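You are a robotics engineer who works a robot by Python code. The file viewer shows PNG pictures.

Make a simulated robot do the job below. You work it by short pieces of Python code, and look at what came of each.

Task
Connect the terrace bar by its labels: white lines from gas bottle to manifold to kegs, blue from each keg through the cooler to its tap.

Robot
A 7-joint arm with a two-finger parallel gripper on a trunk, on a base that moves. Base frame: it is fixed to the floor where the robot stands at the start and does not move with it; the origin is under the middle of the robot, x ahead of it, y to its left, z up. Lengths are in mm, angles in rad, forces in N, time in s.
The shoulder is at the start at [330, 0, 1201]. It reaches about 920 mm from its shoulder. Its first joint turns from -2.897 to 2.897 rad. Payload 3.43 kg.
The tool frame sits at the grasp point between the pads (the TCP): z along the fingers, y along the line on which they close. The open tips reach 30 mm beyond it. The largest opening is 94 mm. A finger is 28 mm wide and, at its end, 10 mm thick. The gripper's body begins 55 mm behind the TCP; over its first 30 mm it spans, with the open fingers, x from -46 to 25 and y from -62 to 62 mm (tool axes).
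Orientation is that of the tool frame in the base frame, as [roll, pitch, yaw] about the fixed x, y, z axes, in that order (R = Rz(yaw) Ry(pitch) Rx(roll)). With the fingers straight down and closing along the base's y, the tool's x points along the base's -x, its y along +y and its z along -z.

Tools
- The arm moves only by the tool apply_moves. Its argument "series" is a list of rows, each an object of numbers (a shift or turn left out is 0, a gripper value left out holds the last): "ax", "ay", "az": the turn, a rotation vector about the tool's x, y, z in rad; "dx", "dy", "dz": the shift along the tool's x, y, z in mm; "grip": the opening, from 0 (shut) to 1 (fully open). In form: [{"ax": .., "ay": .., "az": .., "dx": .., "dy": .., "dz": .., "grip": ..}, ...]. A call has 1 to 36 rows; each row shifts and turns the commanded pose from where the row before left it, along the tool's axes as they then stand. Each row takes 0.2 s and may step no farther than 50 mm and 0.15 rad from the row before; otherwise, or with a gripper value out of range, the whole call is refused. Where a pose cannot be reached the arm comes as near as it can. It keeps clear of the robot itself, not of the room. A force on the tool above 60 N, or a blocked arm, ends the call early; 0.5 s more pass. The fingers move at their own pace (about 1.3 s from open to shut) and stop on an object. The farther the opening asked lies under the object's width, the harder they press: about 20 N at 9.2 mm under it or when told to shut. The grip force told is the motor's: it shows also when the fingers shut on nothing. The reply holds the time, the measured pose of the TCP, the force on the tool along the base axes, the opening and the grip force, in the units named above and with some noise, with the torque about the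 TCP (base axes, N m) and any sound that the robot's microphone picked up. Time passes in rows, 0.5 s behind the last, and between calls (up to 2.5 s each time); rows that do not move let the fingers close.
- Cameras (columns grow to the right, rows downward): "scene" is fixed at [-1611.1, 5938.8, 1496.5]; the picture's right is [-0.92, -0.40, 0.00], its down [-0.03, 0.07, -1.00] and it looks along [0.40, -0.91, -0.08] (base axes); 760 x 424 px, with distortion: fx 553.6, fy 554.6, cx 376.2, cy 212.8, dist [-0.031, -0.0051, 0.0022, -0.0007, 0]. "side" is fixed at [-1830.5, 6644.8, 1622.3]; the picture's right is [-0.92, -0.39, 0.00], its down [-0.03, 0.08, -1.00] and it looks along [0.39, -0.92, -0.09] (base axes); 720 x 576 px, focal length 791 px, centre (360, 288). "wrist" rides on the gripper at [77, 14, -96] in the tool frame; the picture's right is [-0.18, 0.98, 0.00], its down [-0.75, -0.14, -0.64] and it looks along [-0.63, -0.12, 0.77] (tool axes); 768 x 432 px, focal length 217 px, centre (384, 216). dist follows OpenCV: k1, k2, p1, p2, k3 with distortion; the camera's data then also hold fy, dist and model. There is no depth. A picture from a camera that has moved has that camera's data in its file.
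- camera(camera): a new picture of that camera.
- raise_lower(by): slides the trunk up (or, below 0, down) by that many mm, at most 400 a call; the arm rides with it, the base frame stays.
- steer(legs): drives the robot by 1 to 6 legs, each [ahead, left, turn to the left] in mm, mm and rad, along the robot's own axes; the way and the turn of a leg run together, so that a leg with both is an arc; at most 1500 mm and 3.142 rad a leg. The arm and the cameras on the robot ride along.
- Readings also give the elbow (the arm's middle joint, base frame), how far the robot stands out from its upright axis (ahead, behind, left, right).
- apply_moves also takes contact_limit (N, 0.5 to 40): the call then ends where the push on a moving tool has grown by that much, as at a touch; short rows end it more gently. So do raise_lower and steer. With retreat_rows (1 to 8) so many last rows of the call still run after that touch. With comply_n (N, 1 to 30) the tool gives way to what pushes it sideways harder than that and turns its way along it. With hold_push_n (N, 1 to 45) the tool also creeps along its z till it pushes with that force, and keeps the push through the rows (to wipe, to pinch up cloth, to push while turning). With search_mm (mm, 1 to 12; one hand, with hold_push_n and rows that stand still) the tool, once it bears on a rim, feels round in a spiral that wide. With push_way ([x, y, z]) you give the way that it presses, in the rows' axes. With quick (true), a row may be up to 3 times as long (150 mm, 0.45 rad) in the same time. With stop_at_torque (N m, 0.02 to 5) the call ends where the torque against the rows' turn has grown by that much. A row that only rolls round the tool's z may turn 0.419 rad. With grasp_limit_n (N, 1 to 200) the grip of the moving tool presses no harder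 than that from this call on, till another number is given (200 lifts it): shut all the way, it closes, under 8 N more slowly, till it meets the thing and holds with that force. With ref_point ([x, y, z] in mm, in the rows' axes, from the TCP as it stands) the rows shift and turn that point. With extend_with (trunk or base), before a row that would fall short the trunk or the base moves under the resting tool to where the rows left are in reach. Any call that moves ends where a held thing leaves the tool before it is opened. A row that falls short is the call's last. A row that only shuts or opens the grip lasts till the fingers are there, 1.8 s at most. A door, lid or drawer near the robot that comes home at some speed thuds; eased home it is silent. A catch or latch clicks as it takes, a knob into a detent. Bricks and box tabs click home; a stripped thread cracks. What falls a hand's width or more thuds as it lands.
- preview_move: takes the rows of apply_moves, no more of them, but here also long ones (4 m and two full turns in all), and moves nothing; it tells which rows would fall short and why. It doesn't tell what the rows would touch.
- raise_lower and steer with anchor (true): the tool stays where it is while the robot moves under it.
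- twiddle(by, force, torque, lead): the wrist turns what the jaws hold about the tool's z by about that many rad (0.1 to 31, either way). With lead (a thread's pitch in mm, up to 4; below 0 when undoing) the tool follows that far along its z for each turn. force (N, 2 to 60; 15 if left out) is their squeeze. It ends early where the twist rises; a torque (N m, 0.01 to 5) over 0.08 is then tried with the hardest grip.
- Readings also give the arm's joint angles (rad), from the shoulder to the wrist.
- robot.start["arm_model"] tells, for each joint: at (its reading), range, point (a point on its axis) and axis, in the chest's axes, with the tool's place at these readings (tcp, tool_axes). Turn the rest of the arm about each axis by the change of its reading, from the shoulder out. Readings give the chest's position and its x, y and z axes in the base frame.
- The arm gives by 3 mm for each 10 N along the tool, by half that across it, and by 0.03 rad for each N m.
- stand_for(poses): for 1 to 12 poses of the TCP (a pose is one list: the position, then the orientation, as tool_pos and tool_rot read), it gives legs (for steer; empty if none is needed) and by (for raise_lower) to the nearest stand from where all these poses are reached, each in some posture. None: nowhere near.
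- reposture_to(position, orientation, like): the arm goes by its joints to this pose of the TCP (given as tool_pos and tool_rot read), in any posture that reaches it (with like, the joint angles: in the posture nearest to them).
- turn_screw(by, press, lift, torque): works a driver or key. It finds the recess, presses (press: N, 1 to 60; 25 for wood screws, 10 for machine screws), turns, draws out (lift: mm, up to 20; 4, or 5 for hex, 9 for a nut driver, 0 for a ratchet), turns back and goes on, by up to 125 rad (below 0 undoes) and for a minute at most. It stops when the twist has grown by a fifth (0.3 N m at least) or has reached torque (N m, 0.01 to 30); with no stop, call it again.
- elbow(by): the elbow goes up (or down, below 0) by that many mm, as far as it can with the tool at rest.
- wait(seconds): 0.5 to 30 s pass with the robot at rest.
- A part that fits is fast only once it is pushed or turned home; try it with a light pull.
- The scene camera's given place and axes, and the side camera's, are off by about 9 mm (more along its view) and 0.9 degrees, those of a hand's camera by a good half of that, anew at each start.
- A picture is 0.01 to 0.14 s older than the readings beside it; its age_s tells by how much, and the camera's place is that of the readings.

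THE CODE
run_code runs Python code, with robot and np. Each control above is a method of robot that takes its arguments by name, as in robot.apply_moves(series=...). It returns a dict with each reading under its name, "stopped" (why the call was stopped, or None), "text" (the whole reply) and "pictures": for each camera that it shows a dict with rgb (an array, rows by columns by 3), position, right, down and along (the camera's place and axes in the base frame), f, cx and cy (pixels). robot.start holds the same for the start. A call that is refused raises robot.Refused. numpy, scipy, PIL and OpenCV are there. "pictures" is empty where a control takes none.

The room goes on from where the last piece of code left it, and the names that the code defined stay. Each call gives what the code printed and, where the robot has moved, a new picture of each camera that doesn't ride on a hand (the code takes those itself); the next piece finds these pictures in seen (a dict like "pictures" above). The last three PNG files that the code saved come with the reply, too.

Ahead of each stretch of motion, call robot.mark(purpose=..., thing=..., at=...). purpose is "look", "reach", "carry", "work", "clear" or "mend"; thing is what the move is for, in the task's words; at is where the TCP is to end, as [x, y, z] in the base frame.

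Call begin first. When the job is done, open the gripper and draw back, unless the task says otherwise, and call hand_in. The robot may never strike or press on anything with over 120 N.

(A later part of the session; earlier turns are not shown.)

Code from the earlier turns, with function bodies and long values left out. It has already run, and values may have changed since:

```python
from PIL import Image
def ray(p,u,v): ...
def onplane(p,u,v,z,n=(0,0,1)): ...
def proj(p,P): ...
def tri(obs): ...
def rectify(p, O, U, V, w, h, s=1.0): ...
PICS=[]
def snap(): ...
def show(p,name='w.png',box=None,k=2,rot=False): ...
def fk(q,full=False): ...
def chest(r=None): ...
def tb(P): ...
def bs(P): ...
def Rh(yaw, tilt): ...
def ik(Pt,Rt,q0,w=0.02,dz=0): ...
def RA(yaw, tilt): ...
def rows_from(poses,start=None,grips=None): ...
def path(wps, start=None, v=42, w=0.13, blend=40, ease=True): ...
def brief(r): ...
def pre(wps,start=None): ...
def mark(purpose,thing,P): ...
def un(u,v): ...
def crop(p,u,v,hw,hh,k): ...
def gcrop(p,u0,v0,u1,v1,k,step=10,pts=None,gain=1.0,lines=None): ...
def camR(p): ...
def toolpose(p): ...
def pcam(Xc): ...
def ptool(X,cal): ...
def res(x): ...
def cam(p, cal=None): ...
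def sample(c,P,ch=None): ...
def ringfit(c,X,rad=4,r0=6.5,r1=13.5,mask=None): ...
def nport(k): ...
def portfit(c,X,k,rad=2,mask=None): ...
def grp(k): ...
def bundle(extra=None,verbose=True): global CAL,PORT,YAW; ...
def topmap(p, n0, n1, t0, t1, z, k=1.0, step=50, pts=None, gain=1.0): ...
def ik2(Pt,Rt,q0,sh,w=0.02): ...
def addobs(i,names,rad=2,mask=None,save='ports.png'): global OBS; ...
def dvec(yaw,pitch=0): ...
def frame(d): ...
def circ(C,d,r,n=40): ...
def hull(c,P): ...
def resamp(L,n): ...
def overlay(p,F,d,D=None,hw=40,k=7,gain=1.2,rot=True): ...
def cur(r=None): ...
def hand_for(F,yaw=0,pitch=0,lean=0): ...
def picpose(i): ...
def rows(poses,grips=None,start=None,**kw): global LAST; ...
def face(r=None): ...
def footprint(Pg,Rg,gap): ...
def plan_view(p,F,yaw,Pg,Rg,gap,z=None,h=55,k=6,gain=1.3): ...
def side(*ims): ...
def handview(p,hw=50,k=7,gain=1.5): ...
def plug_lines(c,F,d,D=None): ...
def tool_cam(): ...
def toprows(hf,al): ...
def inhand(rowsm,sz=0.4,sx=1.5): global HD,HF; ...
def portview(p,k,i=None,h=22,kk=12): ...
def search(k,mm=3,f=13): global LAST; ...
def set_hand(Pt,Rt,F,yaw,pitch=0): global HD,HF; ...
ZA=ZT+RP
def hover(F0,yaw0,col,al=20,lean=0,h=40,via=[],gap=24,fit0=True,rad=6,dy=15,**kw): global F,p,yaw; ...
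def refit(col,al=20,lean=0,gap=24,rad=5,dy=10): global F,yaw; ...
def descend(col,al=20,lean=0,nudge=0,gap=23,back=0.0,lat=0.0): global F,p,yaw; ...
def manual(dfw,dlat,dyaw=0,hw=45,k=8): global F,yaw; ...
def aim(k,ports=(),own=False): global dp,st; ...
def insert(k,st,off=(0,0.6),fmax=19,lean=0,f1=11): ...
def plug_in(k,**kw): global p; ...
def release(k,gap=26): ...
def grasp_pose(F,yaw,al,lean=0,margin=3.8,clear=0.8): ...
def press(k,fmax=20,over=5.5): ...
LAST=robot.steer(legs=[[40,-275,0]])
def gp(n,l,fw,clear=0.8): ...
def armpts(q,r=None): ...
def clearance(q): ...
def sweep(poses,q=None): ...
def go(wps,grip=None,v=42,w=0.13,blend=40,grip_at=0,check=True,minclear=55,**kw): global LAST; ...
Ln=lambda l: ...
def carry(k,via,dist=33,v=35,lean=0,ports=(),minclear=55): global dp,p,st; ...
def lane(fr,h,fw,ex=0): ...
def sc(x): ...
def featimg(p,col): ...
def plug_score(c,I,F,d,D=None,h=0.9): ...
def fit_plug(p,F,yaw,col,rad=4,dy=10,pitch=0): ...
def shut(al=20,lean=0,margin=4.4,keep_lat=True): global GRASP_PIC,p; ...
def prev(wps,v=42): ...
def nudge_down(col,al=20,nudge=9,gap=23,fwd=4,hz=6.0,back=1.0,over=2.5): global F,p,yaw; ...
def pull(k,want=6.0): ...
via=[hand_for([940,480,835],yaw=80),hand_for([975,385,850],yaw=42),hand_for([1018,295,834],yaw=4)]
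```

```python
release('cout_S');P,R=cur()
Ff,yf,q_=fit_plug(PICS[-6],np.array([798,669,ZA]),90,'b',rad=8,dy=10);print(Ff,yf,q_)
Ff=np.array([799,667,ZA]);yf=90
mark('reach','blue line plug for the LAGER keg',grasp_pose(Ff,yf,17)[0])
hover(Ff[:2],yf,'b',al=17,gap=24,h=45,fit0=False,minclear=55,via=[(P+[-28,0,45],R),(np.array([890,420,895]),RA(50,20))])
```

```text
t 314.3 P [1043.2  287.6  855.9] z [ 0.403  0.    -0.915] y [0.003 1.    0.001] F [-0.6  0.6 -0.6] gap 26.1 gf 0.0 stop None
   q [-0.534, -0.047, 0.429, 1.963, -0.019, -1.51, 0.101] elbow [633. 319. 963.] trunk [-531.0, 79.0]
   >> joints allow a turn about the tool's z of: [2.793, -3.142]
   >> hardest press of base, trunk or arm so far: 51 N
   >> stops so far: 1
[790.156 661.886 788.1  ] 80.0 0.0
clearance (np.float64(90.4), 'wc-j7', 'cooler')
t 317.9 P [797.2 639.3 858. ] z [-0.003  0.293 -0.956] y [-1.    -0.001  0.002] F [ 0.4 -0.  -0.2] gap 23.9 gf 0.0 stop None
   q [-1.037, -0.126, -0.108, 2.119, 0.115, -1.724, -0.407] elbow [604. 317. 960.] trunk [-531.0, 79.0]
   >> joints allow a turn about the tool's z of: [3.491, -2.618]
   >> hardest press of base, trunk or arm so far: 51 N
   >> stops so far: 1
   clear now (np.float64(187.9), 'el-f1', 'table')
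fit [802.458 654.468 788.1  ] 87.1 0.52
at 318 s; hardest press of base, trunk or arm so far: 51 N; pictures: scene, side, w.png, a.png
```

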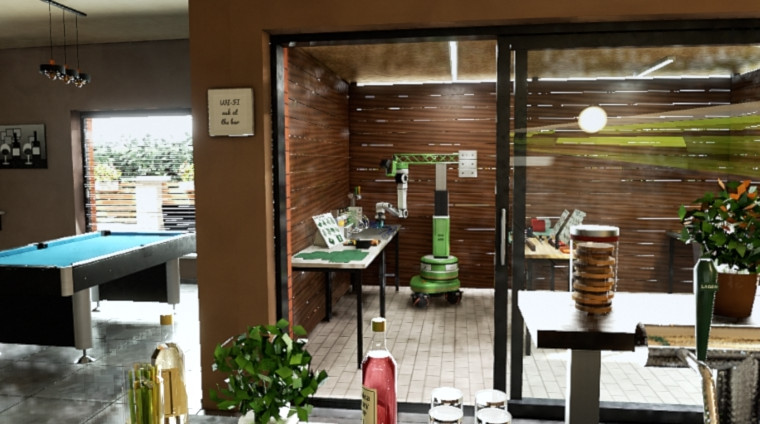

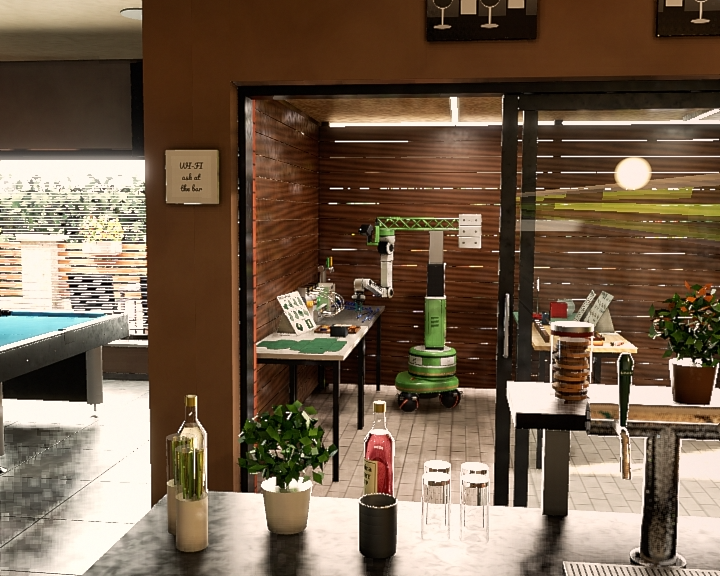

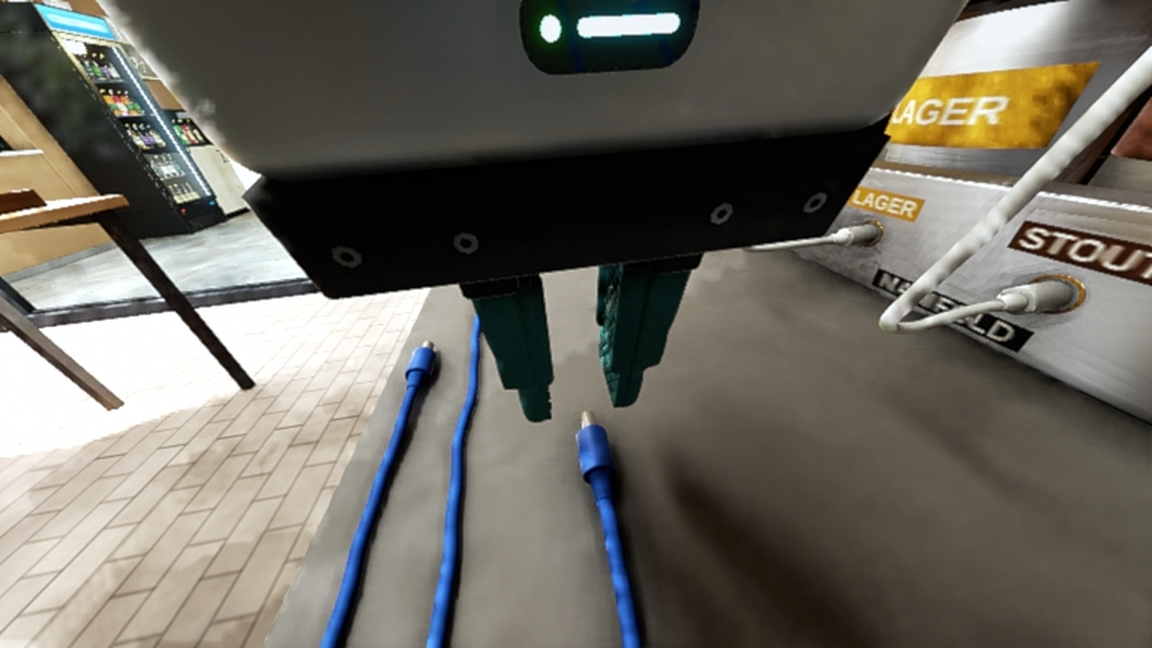

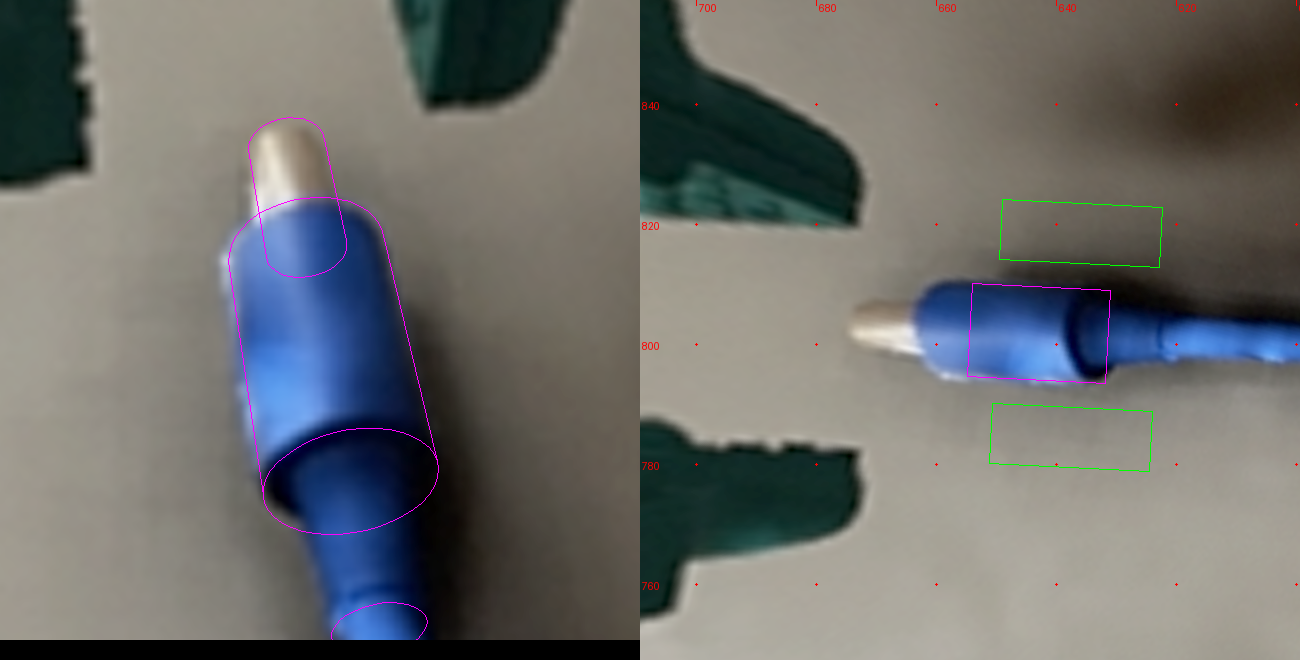

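```python
descend('b',al=17,gap=24)
if not LAST['stopped']: shut(al=17,margin=4.5)
```

```text
t 320.5 P [802.6 629.9 813.4] z [ 0.018  0.294 -0.956] y [-0.999  0.046 -0.004] F [-0.1 -0.4  0.2] gap 23.9 gf 0.1 stop None
   q [-1.018, -0.173, -0.101, 2.016, 0.098, -1.569, -0.405] elbow [597. 303. 962.] trunk [-531.0, 79.0]
   >> joints allow a turn about the tool's z of: [3.491, -2.618]
   >> hardest press of base, trunk or arm so far: 51 N
   >> stops so far: 1
fit [802.816 654.473 788.1  ] 87.2 0.29 moved [ 0.  -0.4] FN 24.6 FZ 24.8 lat 1.0
shift [-0.102 -2.09  -0.   ]
t 321.8 P [802.7 626.5 813.9] z [ 0.019  0.302 -0.953] y [-0.999  0.05  -0.004] F [ 0.5 -0.1  0.7] gap 14.8 gf 19.6 stop None
   q [-1.014, -0.183, -0.099, 2.026, 0.105, -1.564, -0.41] elbow [594. 302. 964.] trunk [-531.0, 79.0]
   >> joints allow a turn about the tool's z of: [3.491, -2.618]
   >> hardest press of base, trunk or arm so far: 51 N
   >> stops so far: 1
hand [-18.265  -0.3    31.493] alpha 17.0 FN 26.7 margin 4.5 FZ 24.8
model rows [204.854 182.312 162.992]
at 322 s; hardest press of base, trunk or arm so far: 51 N; pictures: scene, side, b.png, a.png
```

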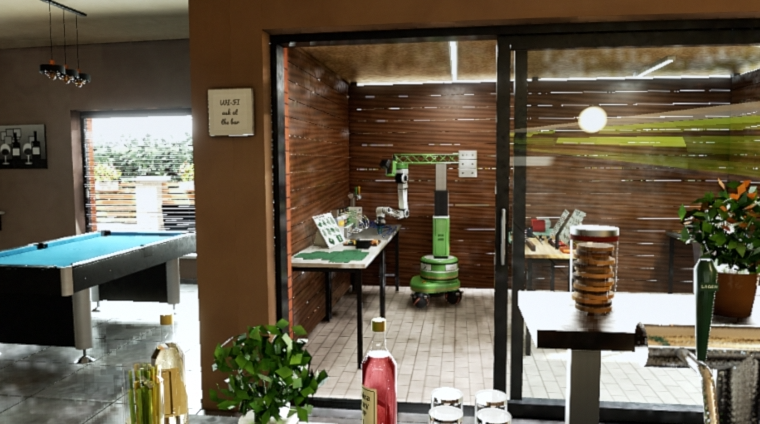

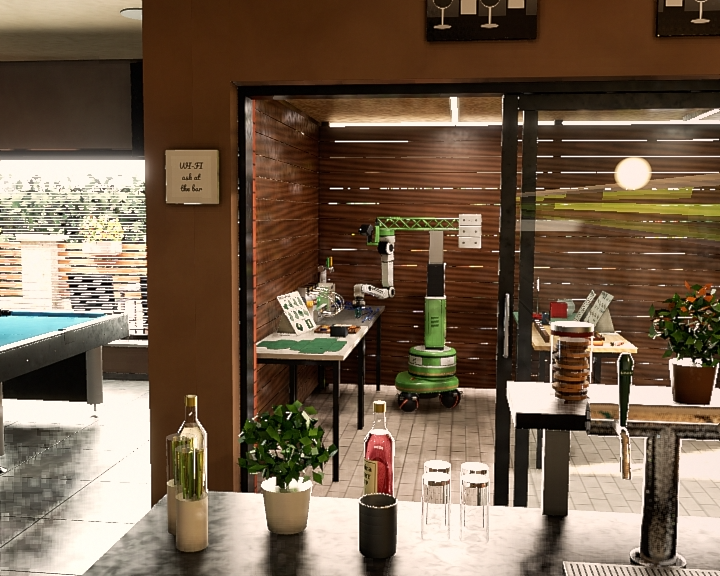

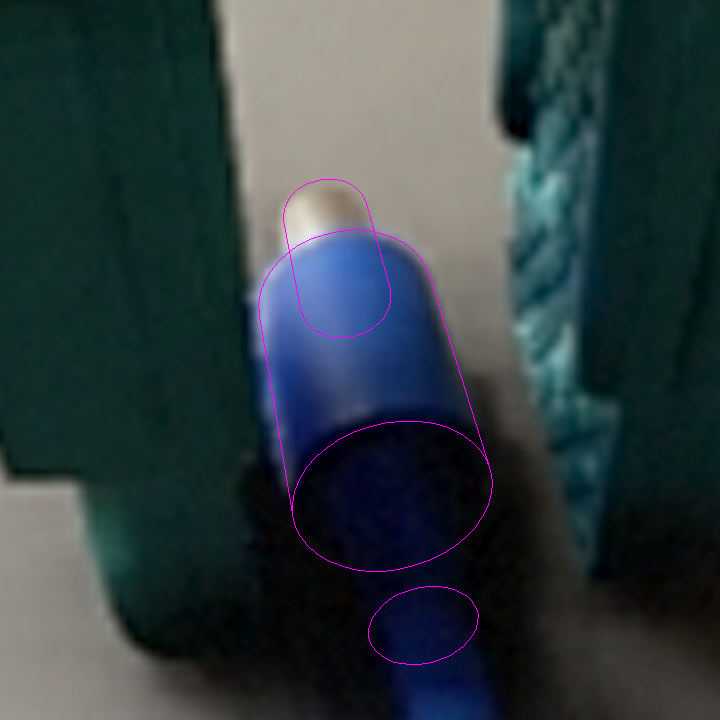

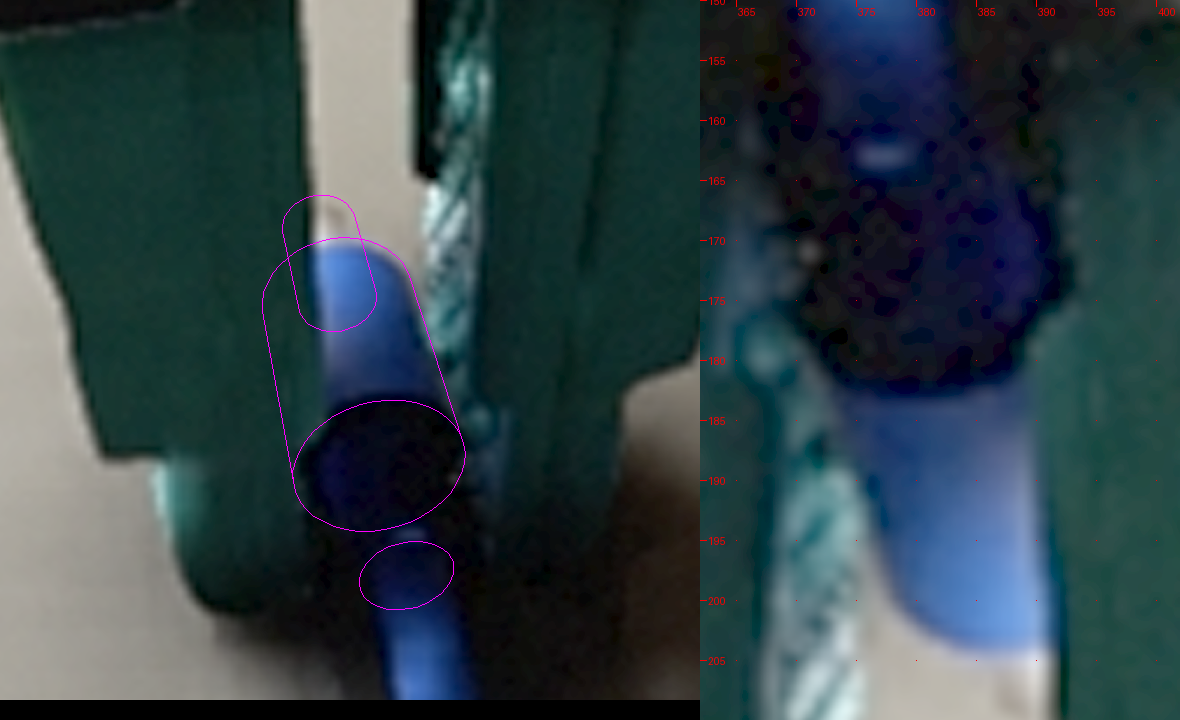

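```python
inhand([204.5,182.7,163.1],sz=0.7);HF[1]=0.1
via=[hand_for([808,700,840],yaw=85),hand_for([865,775,975],yaw=55),hand_for([985,791,1022],yaw=12),hand_for([1085,791,1008],yaw=0)]
carry('kL_out',via,ports=['kS_out'],minclear=55)
```

```text
fwd,up,nose down [-0.439 -0.016  0.954] res [ 0.077 -0.234  0.165]
alpha 17.9 FN 26.6 margin 4.1
home clearance (np.float64(117.8), 'wc-j7', 'kegs')
clearance (np.float64(134.4), 'wc-j7', 'kegs')
t 326.3 P [1096.2  791.6 1027.2] z [ 0.304 -0.003 -0.953] y [-0.001  1.    -0.003] F [ 0.4 -0.7 -0.2] gap 14.7 gf 20.2 stop None
   q [-0.965, 0.888, 0.037, 1.028, -0.281, -1.719, 0.859] elbow [ 792.  576. 1130.] trunk [-531.0, 79.0]
   >> joints allow a turn about the tool's z of: [2.269, -4.538]
   >> hardest press of base, trunk or arm so far: 51 N
   >> stops so far: 1
   clear now (np.float64(134.3), 'wc-j7', 'kegs')
kS_out [-1.33  0.4 ] 839 
kL_out [1154.988  790.911 1002.966] face-port [-32.436   2.471  -1.136] dir [ 1.     0.001 -0.004] dp [ 0.255  0.635 -0.46  -0.     0.    -0.   ]
model rows [204.574 182.462 163.262]
at 326 s; hardest press of base, trunk or arm so far: 51 N; pictures: scene, side, w.png, a.png
```

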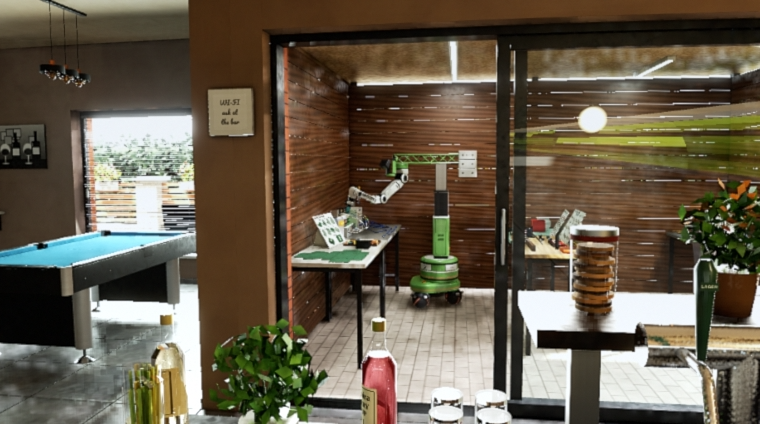

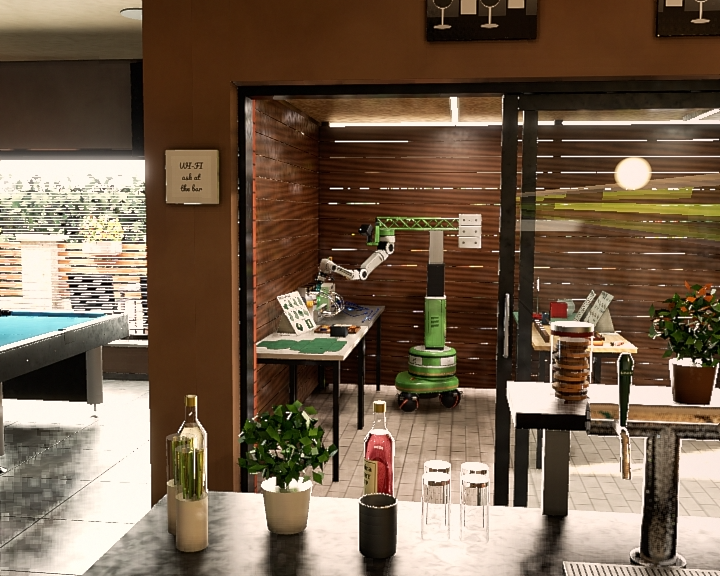

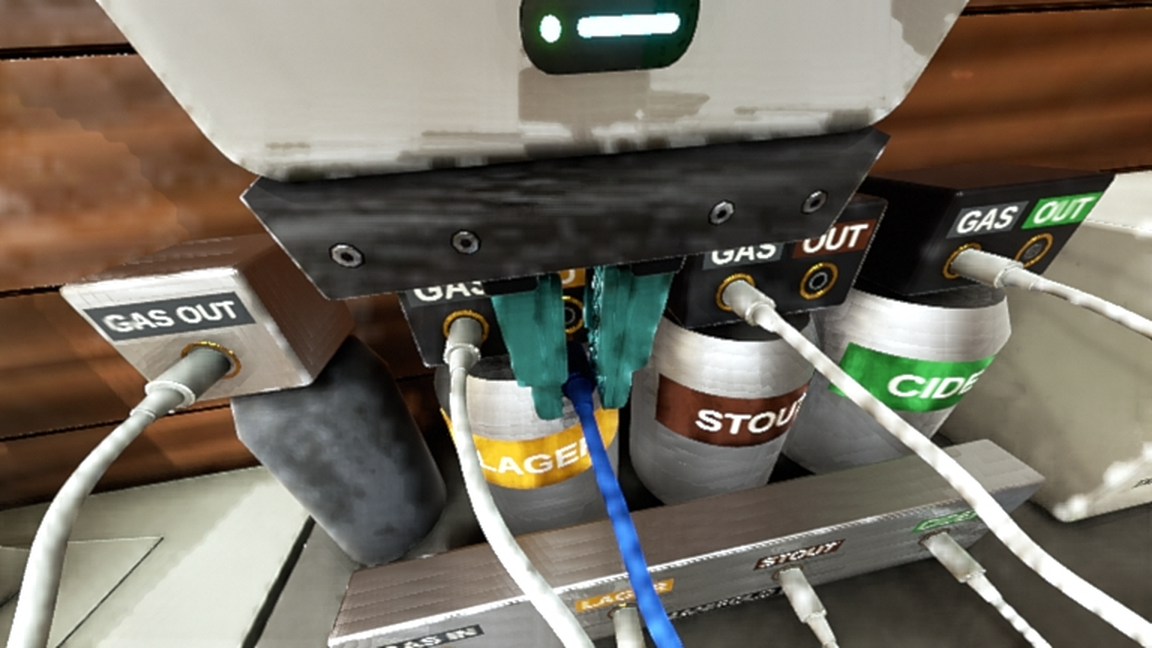

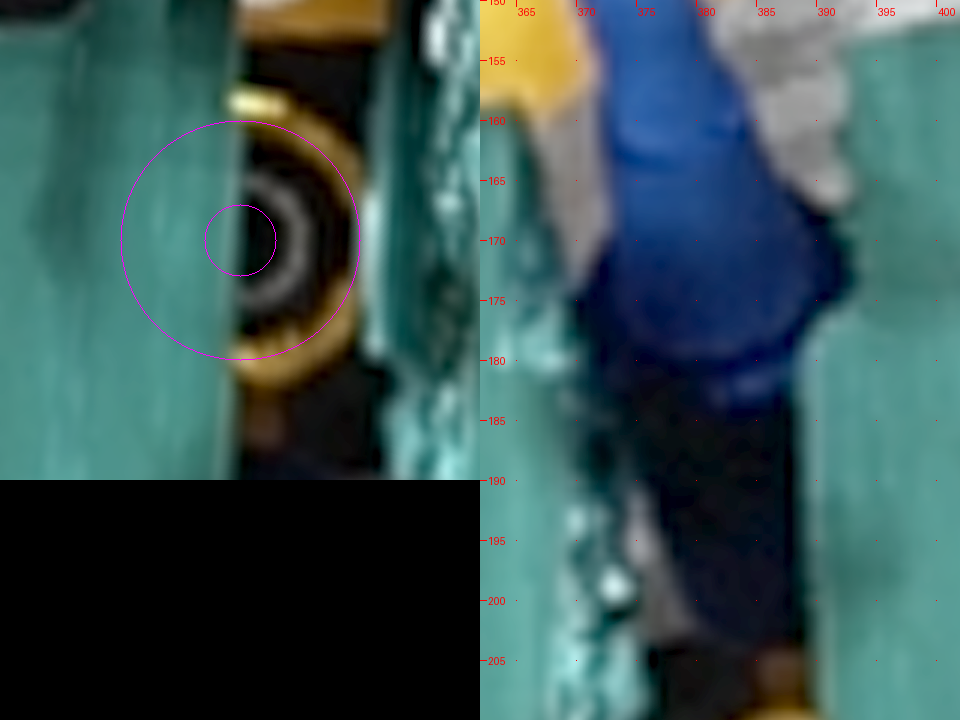

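```python
plug_in('kL_out',off=(-0.2,0.6))
```

```text
t 329.1 P [1122.9  790.6 1026.9] z [ 0.303 -0.004 -0.953] y [-0.003  1.    -0.005] F [-8.  -0.6  2.9] gap 14.8 gf 19.9 stop None
   q [-0.922, 0.949, 0.024, 0.911, -0.262, -1.665, 0.843] elbow [ 810.  582. 1152.] trunk [-531.0, 79.0]
   >> joints allow a turn about the tool's z of: [2.269, -4.538]
   >> hardest press of base, trunk or arm so far: 51 N
   >> stops so far: 1
stage 1: face [-5.6 -0.3 -0.6]
t 330.8 P [1128.6  792.  1027.3] z [ 0.293 -0.006 -0.956] y [-0.004  1.    -0.007] F [-18.7  -2.4   4. ] gap 14.8 gf 20.4 stop None
   q [-0.911, 0.972, 0.023, 0.869, -0.251, -1.651, 0.84] elbow [ 816.  579. 1158.] trunk [-531.0, 79.0]
   >> joints allow a turn about the tool's z of: [2.269, -4.363]
   >> heard: snap
   >> hardest press of base, trunk or arm so far: 51 N
   >> stops so far: 1
stage 2: face [-0.1  1.1 -0.5]
t 331.7 P [1127.9  788.6 1026.1] z [ 0.312  0.003 -0.95 ] y [-0.006  1.     0.002] F [6.3 4.3 0.7] gap 14.8 gf 20.1 stop None
   q [-0.916, 0.949, 0.023, 0.911, -0.262, -1.649, 0.838] elbow [ 814.  577. 1149.] trunk [-531.0, 79.0]
   >> mean force: [4.56, 5.11, 0.21]
   >> joints allow a turn about the tool's z of: [2.269, -4.538]
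   >> hardest press of base, trunk or arm so far: 51 N
   >> stops so far: 1
pull 5.8 face [-0.4 -2.  -1.1]
OK [-0.75  0.78  0.53]
at 332 s; hardest press of base, trunk or arm so far: 51 N; pictures: scene, side, b.png
```

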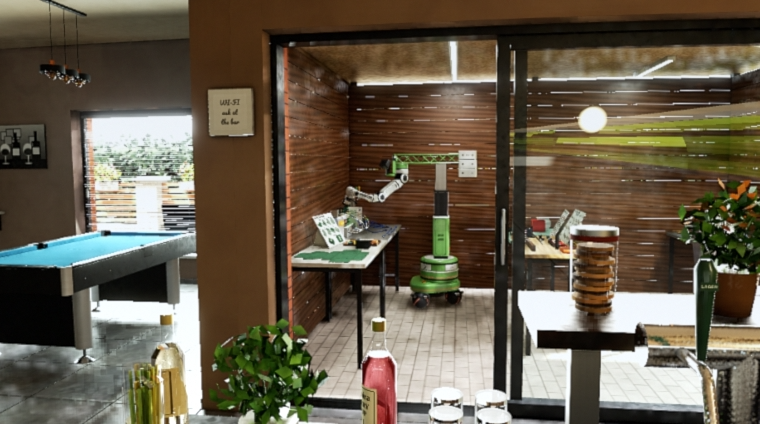

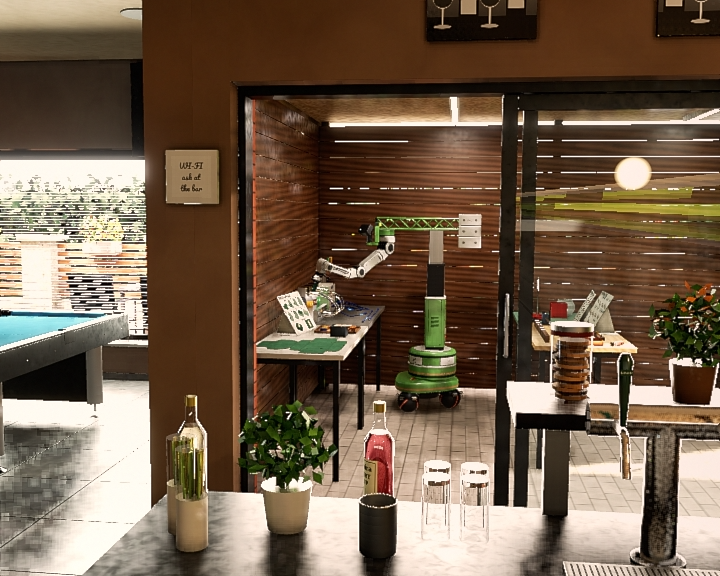

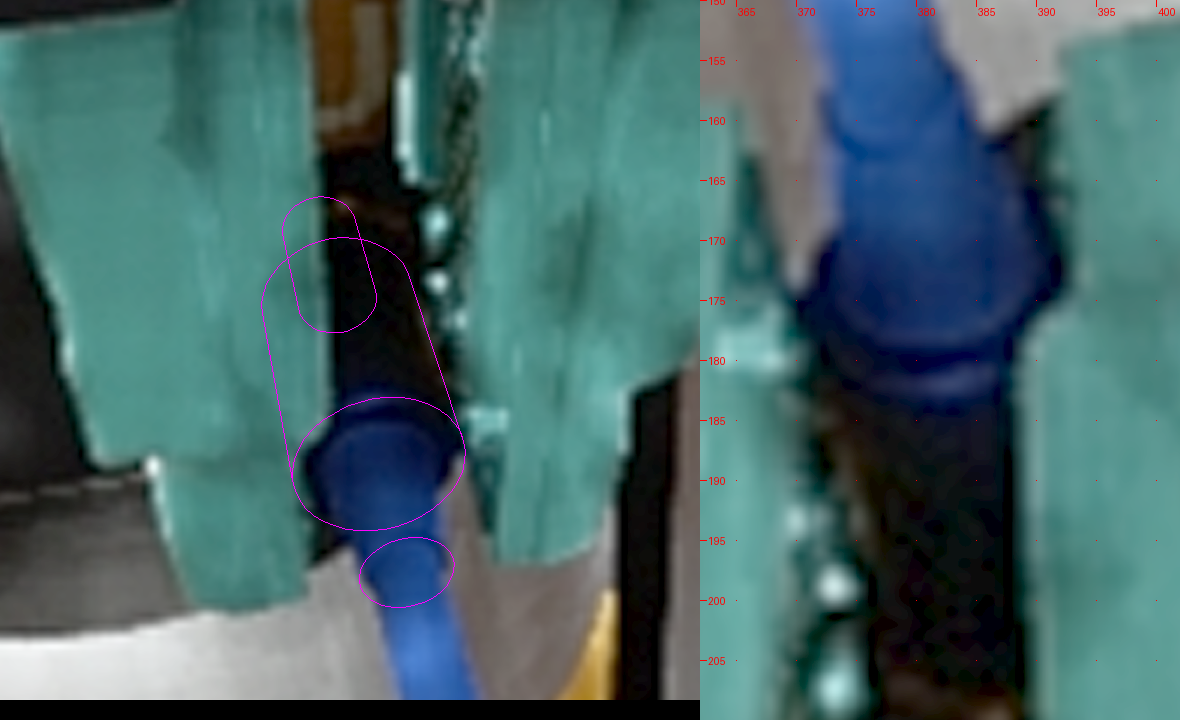

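```python
release('kL_out');P,R=cur()
mark('reach','free end of the LAGER keg line',[820,320,815])
go([(P+[-20,0,55],R),(np.array([960,640,1070]),RA(-45,20)),(np.array([850,440,950]),RA(-98,23))],grip=23/94,minclear=55)
p=snap();show(p,rot=True,k=1.5)
Image.fromarray(topmap(p,640,1100,-150,520,ZA,k=1.8,gain=1.3)).save('a.png')
```

```text
t 332.7 P [1126.8  790.2 1026.9] z [ 0.305 -0.    -0.952] y [0.003 1.    0.001] F [ 0.1 -0.  -0.1] gap 25.4 gf 0.1 stop None
   q [-0.916, 0.951, 0.026, 0.906, -0.26, -1.653, 0.845] elbow [ 814.  580. 1151.] trunk [-531.0, 79.0]
   >> joints allow a turn about the tool's z of: [2.269, -4.538]
   >> hardest press of base, trunk or arm so far: 51 N
   >> stops so far: 1
clearance (np.float64(128.9), 'wc-j7', 'kegs')
t 336.6 P [850.7 440.3 951.4] z [-0.047 -0.386 -0.921] y [ 0.991 -0.133  0.005] F [0.4 0.7 0.3] gap 22.6 gf 0.1 stop None
   q [-1.943, 0.909, 1.822, 2.066, -1.278, -1.66, 1.489] elbow [ 544.  606. 1099.] trunk [-531.0, 79.0]
   >> joints allow a turn about the tool's z of: [1.571, -4.538]
   >> hardest press of base, trunk or arm so far: 51 N
   >> stops so far: 1
   clear now (np.float64(242.2), 'wc-j7', 'cooler')
at 337 s; hardest press of base, trunk or arm so far: 51 N; pictures: scene, side, w.png, a.png
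```

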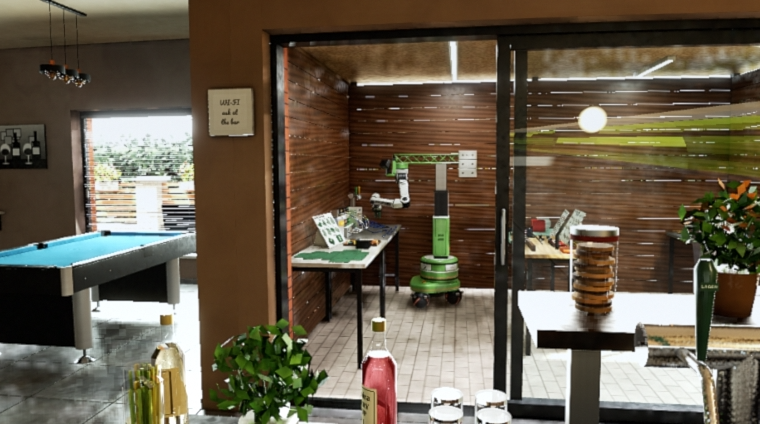

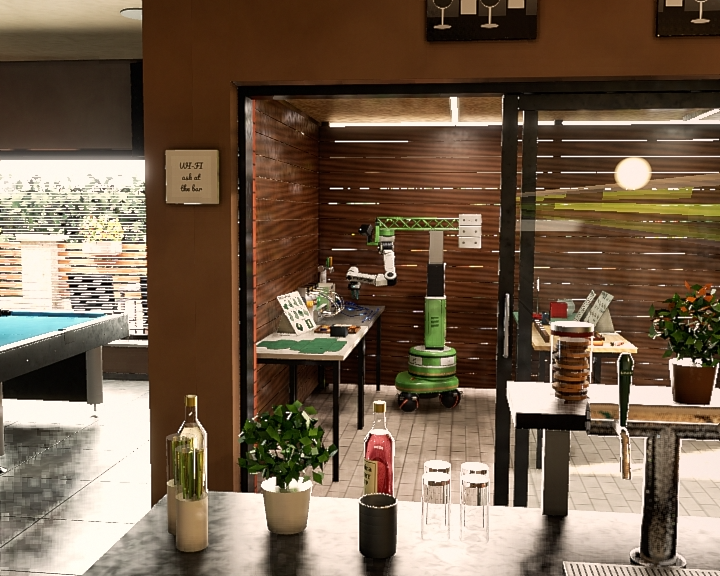

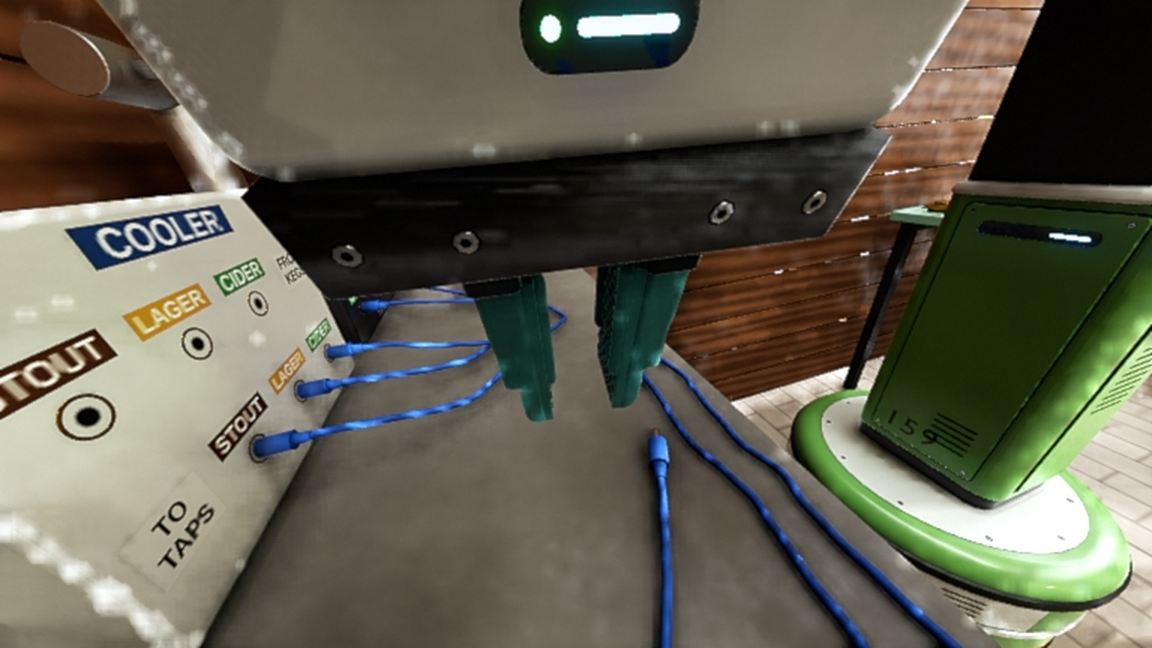

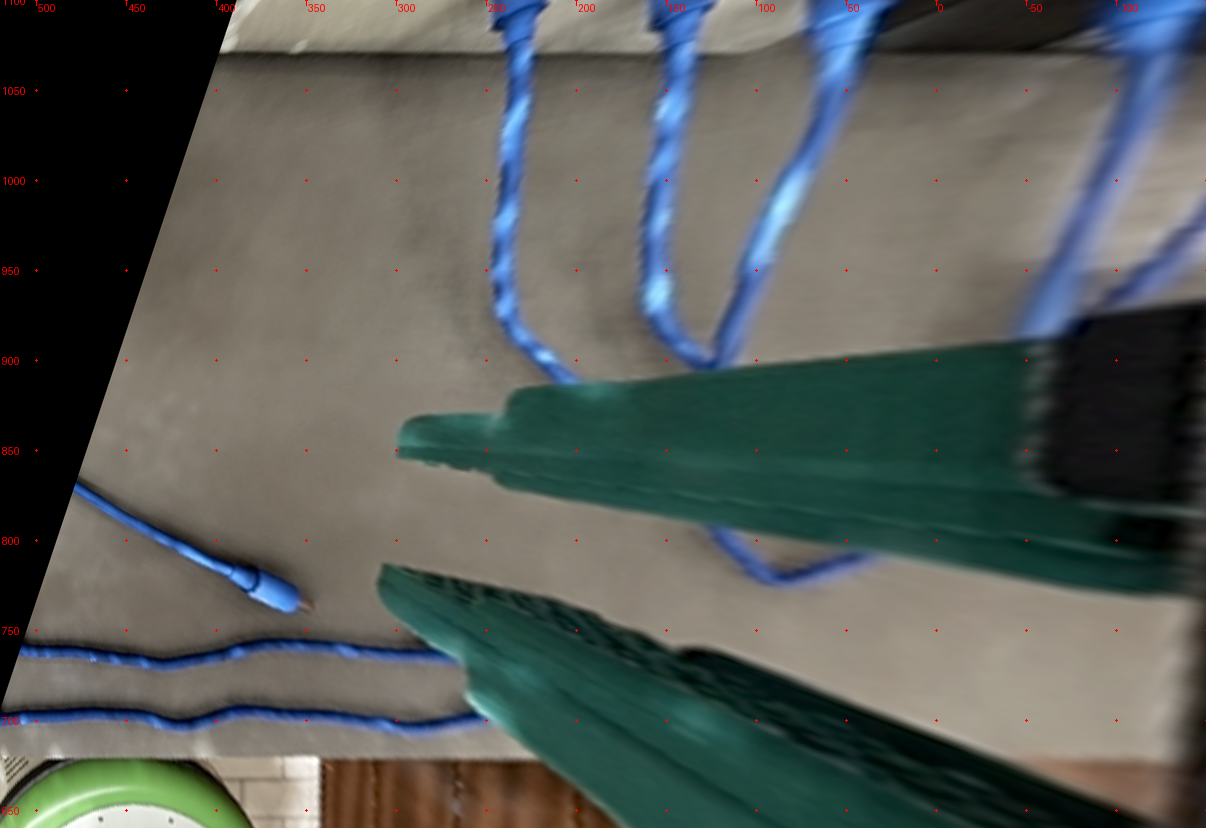

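```python
hover((767,360),-114,'b',al=23,gap=23,h=45,fit0=True,minclear=55)
```

```text
far fit [769.54  360.806 788.1  ] -112.3 0.54
clearance (np.float64(202.2), 'wc-j7', 'table')
t 338.3 P [780.3 384.6 856. ] z [-0.15  -0.36  -0.921] y [ 0.925 -0.381 -0.001] F [ 0.4  0.1 -0.6] gap 22.6 gf 0.0 stop None
   q [-2.079, 0.904, 2.206, 2.061, -1.091, -1.506, 1.723] elbow [ 503.  585. 1090.] trunk [-531.0, 79.0]
   >> joints allow a turn about the tool's z of: [1.396, -5.061]
   >> hardest press of base, trunk or arm so far: 51 N
   >> stops so far: 1
   clear now (np.float64(200.3), 'wc-j7', 'table')
fit [768.955 360.381 788.1  ] -114.1 0.44
at 338 s; hardest press of base, trunk or arm so far: 51 N; pictures: scene, side, w.png, a.png
```

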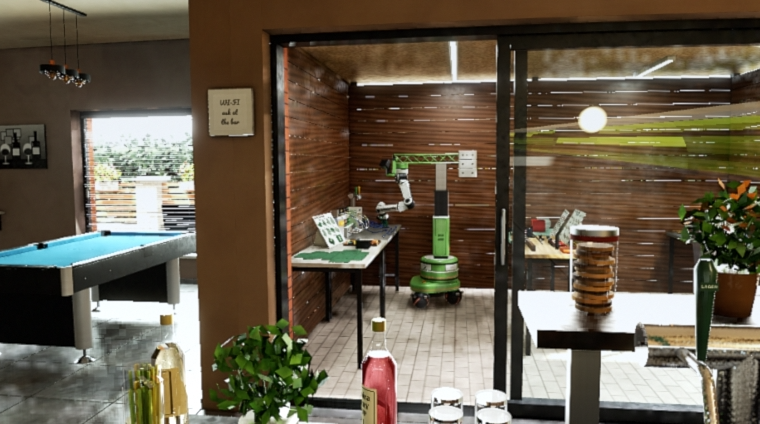

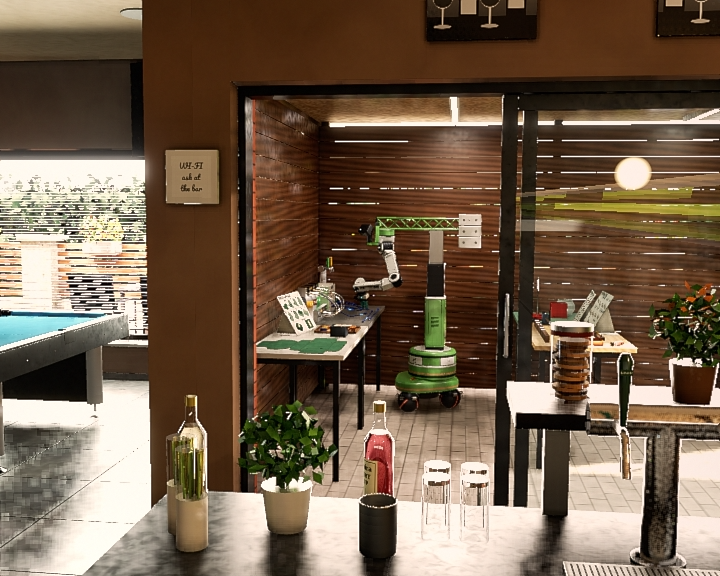

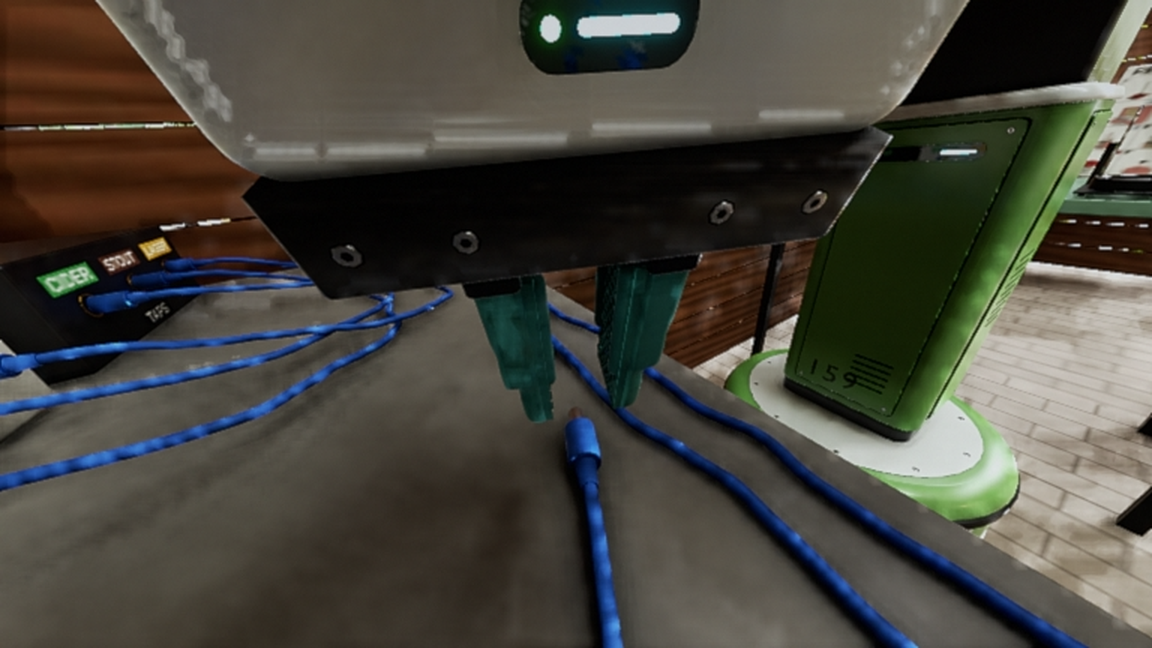

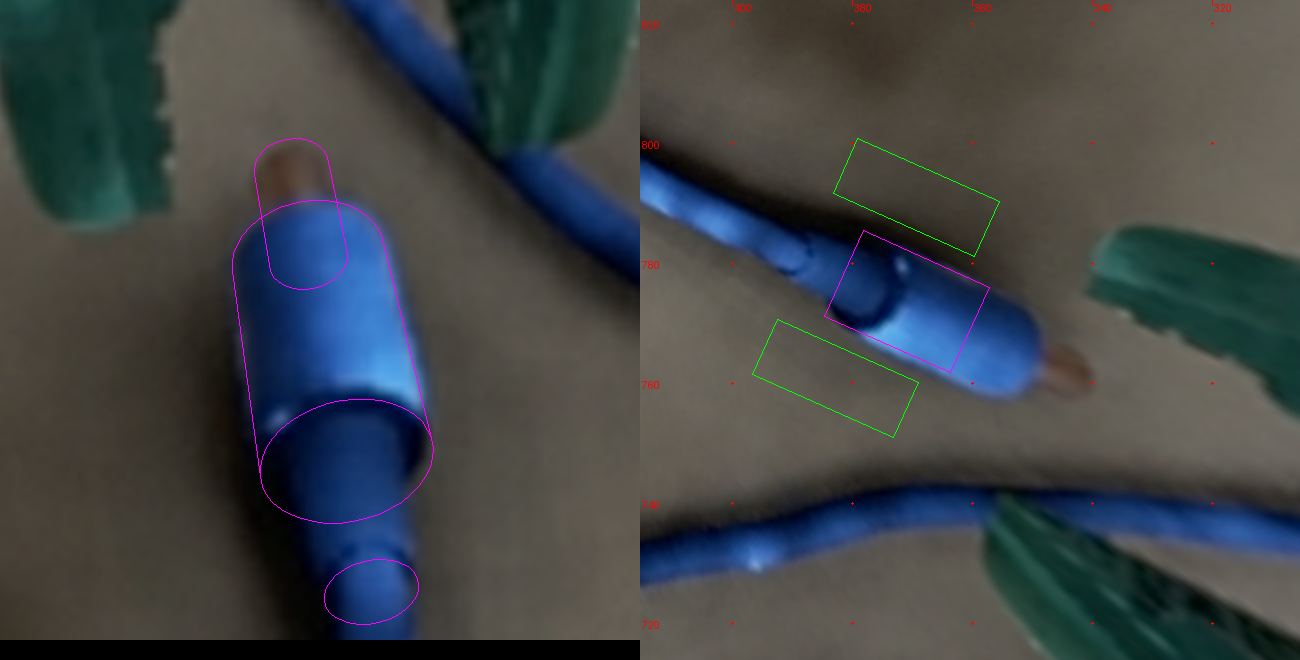

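```python
descend('b',al=23,gap=23)
if not LAST['stopped']: shut(al=23,margin=4.3)
```

```text
t 340.6 P [780.9 388.4 815.1] z [-0.163 -0.358 -0.919] y [ 0.911 -0.412 -0.001] F [-0.7 -0.8  0. ] gap 22.6 gf 0.0 stop None
   q [-2.065, 0.867, 2.25, 1.941, -1.054, -1.443, 1.813] elbow [ 511.  575. 1079.] trunk [-531.0, 79.0]
   >> joints allow a turn about the tool's z of: [1.396, -5.236]
   >> hardest press of base, trunk or arm so far: 51 N
   >> stops so far: 1
fit [769.225 363.51  788.1  ] -114.2 0.29 moved [-3. -1.] FN 27.5 FZ 26.1 lat -0.3
shift [ 0.595  1.326 -0.   ]
t 341.5 P [782.  389.6 814.9] z [-0.163 -0.358 -0.919] y [ 0.911 -0.412 -0.001] F [ 0.1  0.8 -0.4] gap 13.6 gf 19.4 stop None
   q [-2.061, 0.869, 2.244, 1.939, -1.058, -1.445, 1.815] elbow [ 518.  578. 1081.] trunk [-531.0, 79.0]
   >> joints allow a turn about the tool's z of: [1.396, -5.236]
   >> hardest press of base, trunk or arm so far: 51 N
   >> stops so far: 1
hand [-16.458  -0.3    35.307] alpha 22.9 FN 28.9 margin 4.3 FZ 26.1
model rows [200.12  180.542 162.535]
at 342 s; hardest press of base, trunk or arm so far: 51 N; pictures: scene, side, b.png, a.png
```

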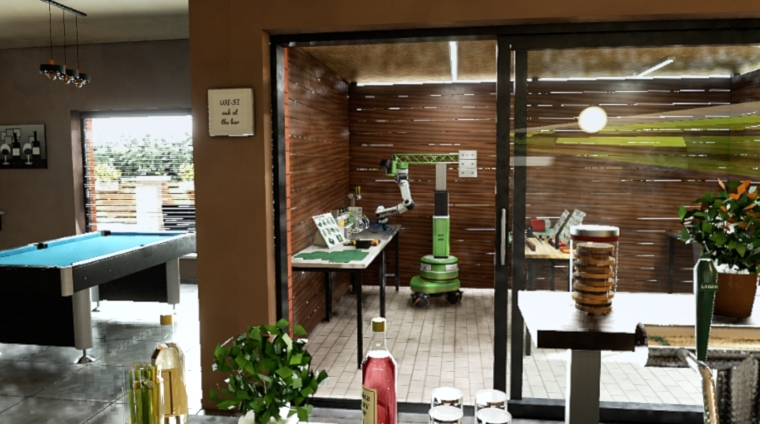

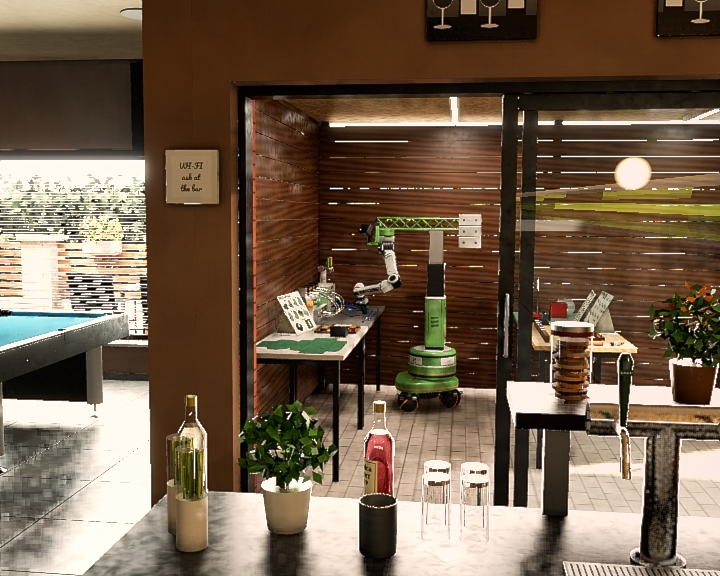

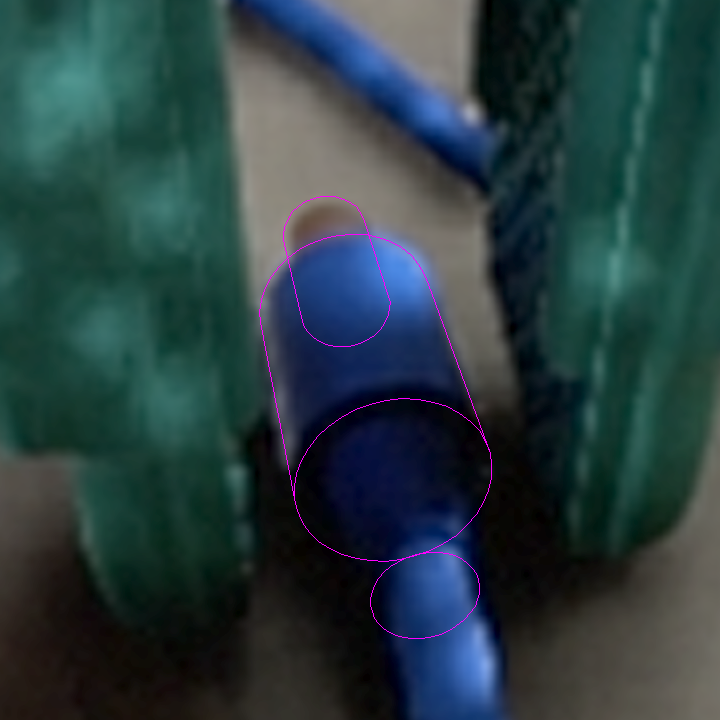

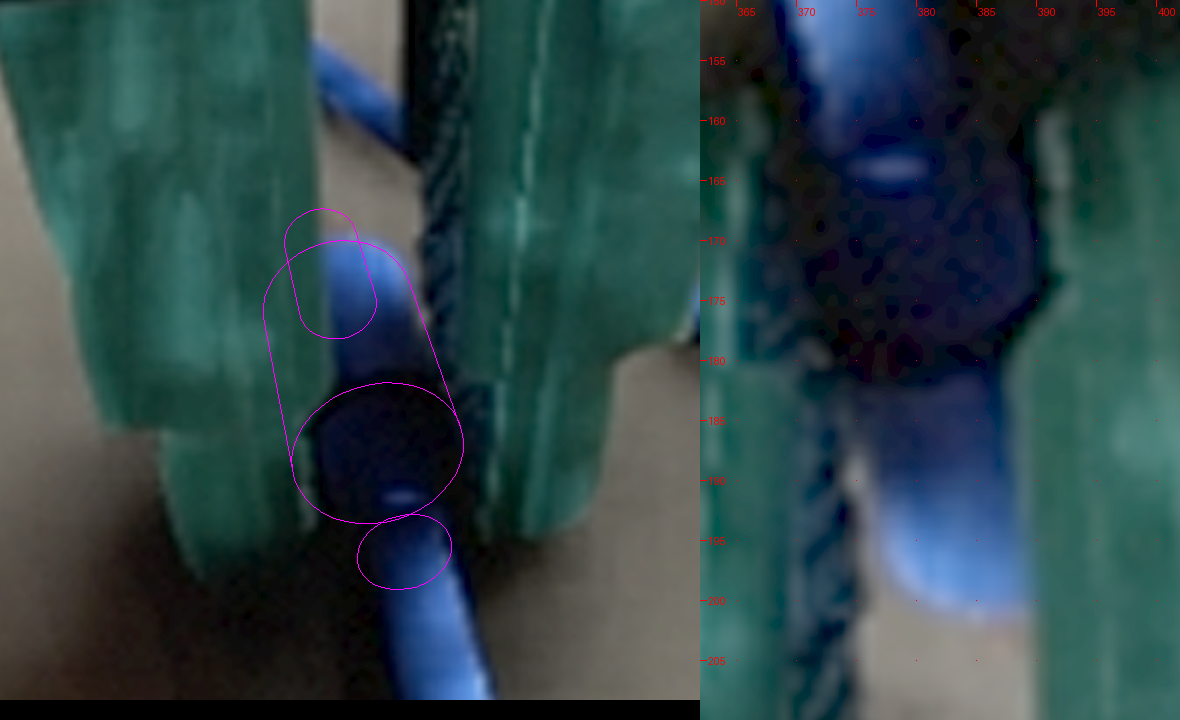

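```python
inhand([201.3,181.8,163.5],sz=0.7);HF[1]=0.1
via=[hand_for([815,372,840],yaw=-103),hand_for([915,325,925],yaw=-55),hand_for([1005,283,928],yaw=-8)]
carry('cin_L',via,ports=['cin_S','cin_C'],minclear=55)
```

```text
fwd,up,nose down [ 0.883  0.465 -0.581] res [-0.046 -0.193  0.145]
alpha 22.3 FN 29.5 margin 5.2
home clearance (np.float64(96.9), 'wc-j7', 'cooler')
clearance (np.float64(127.5), 'wc-j7', 'cooler')
t 345.5 P [1012.7  278.1  944.7] z [ 0.377 -0.007 -0.926] y [-0.003  1.    -0.009] F [-0.7 -0.  -0.5] gap 13.6 gf 20.1 stop None
   q [-1.906, 0.003, 1.838, 2.225, -0.033, -1.84, 0.04] elbow [649. 326. 962.] trunk [-531.0, 79.0]
   >> joints allow a turn about the tool's z of: [2.967, -2.967]
   >> hardest press of base, trunk or arm so far: 51 N
   >> stops so far: 1
   clear now (np.float64(126.3), 'wc-j7', 'cooler')
cin_S [1.12 1.02] 6450 
cin_C [0.38 0.95] 3486 
cin_L [1074.576  278.199  919.846] face-port [-33.042   0.542   0.357] dir [ 1.     0.001 -0.006] dp [ 0.228 -0.572 -0.971  0.     0.     0.   ]
model rows [201.248 181.601 163.639]
at 346 s; hardest press of base, trunk or arm so far: 51 N; pictures: scene, side, w.png, a.png
```

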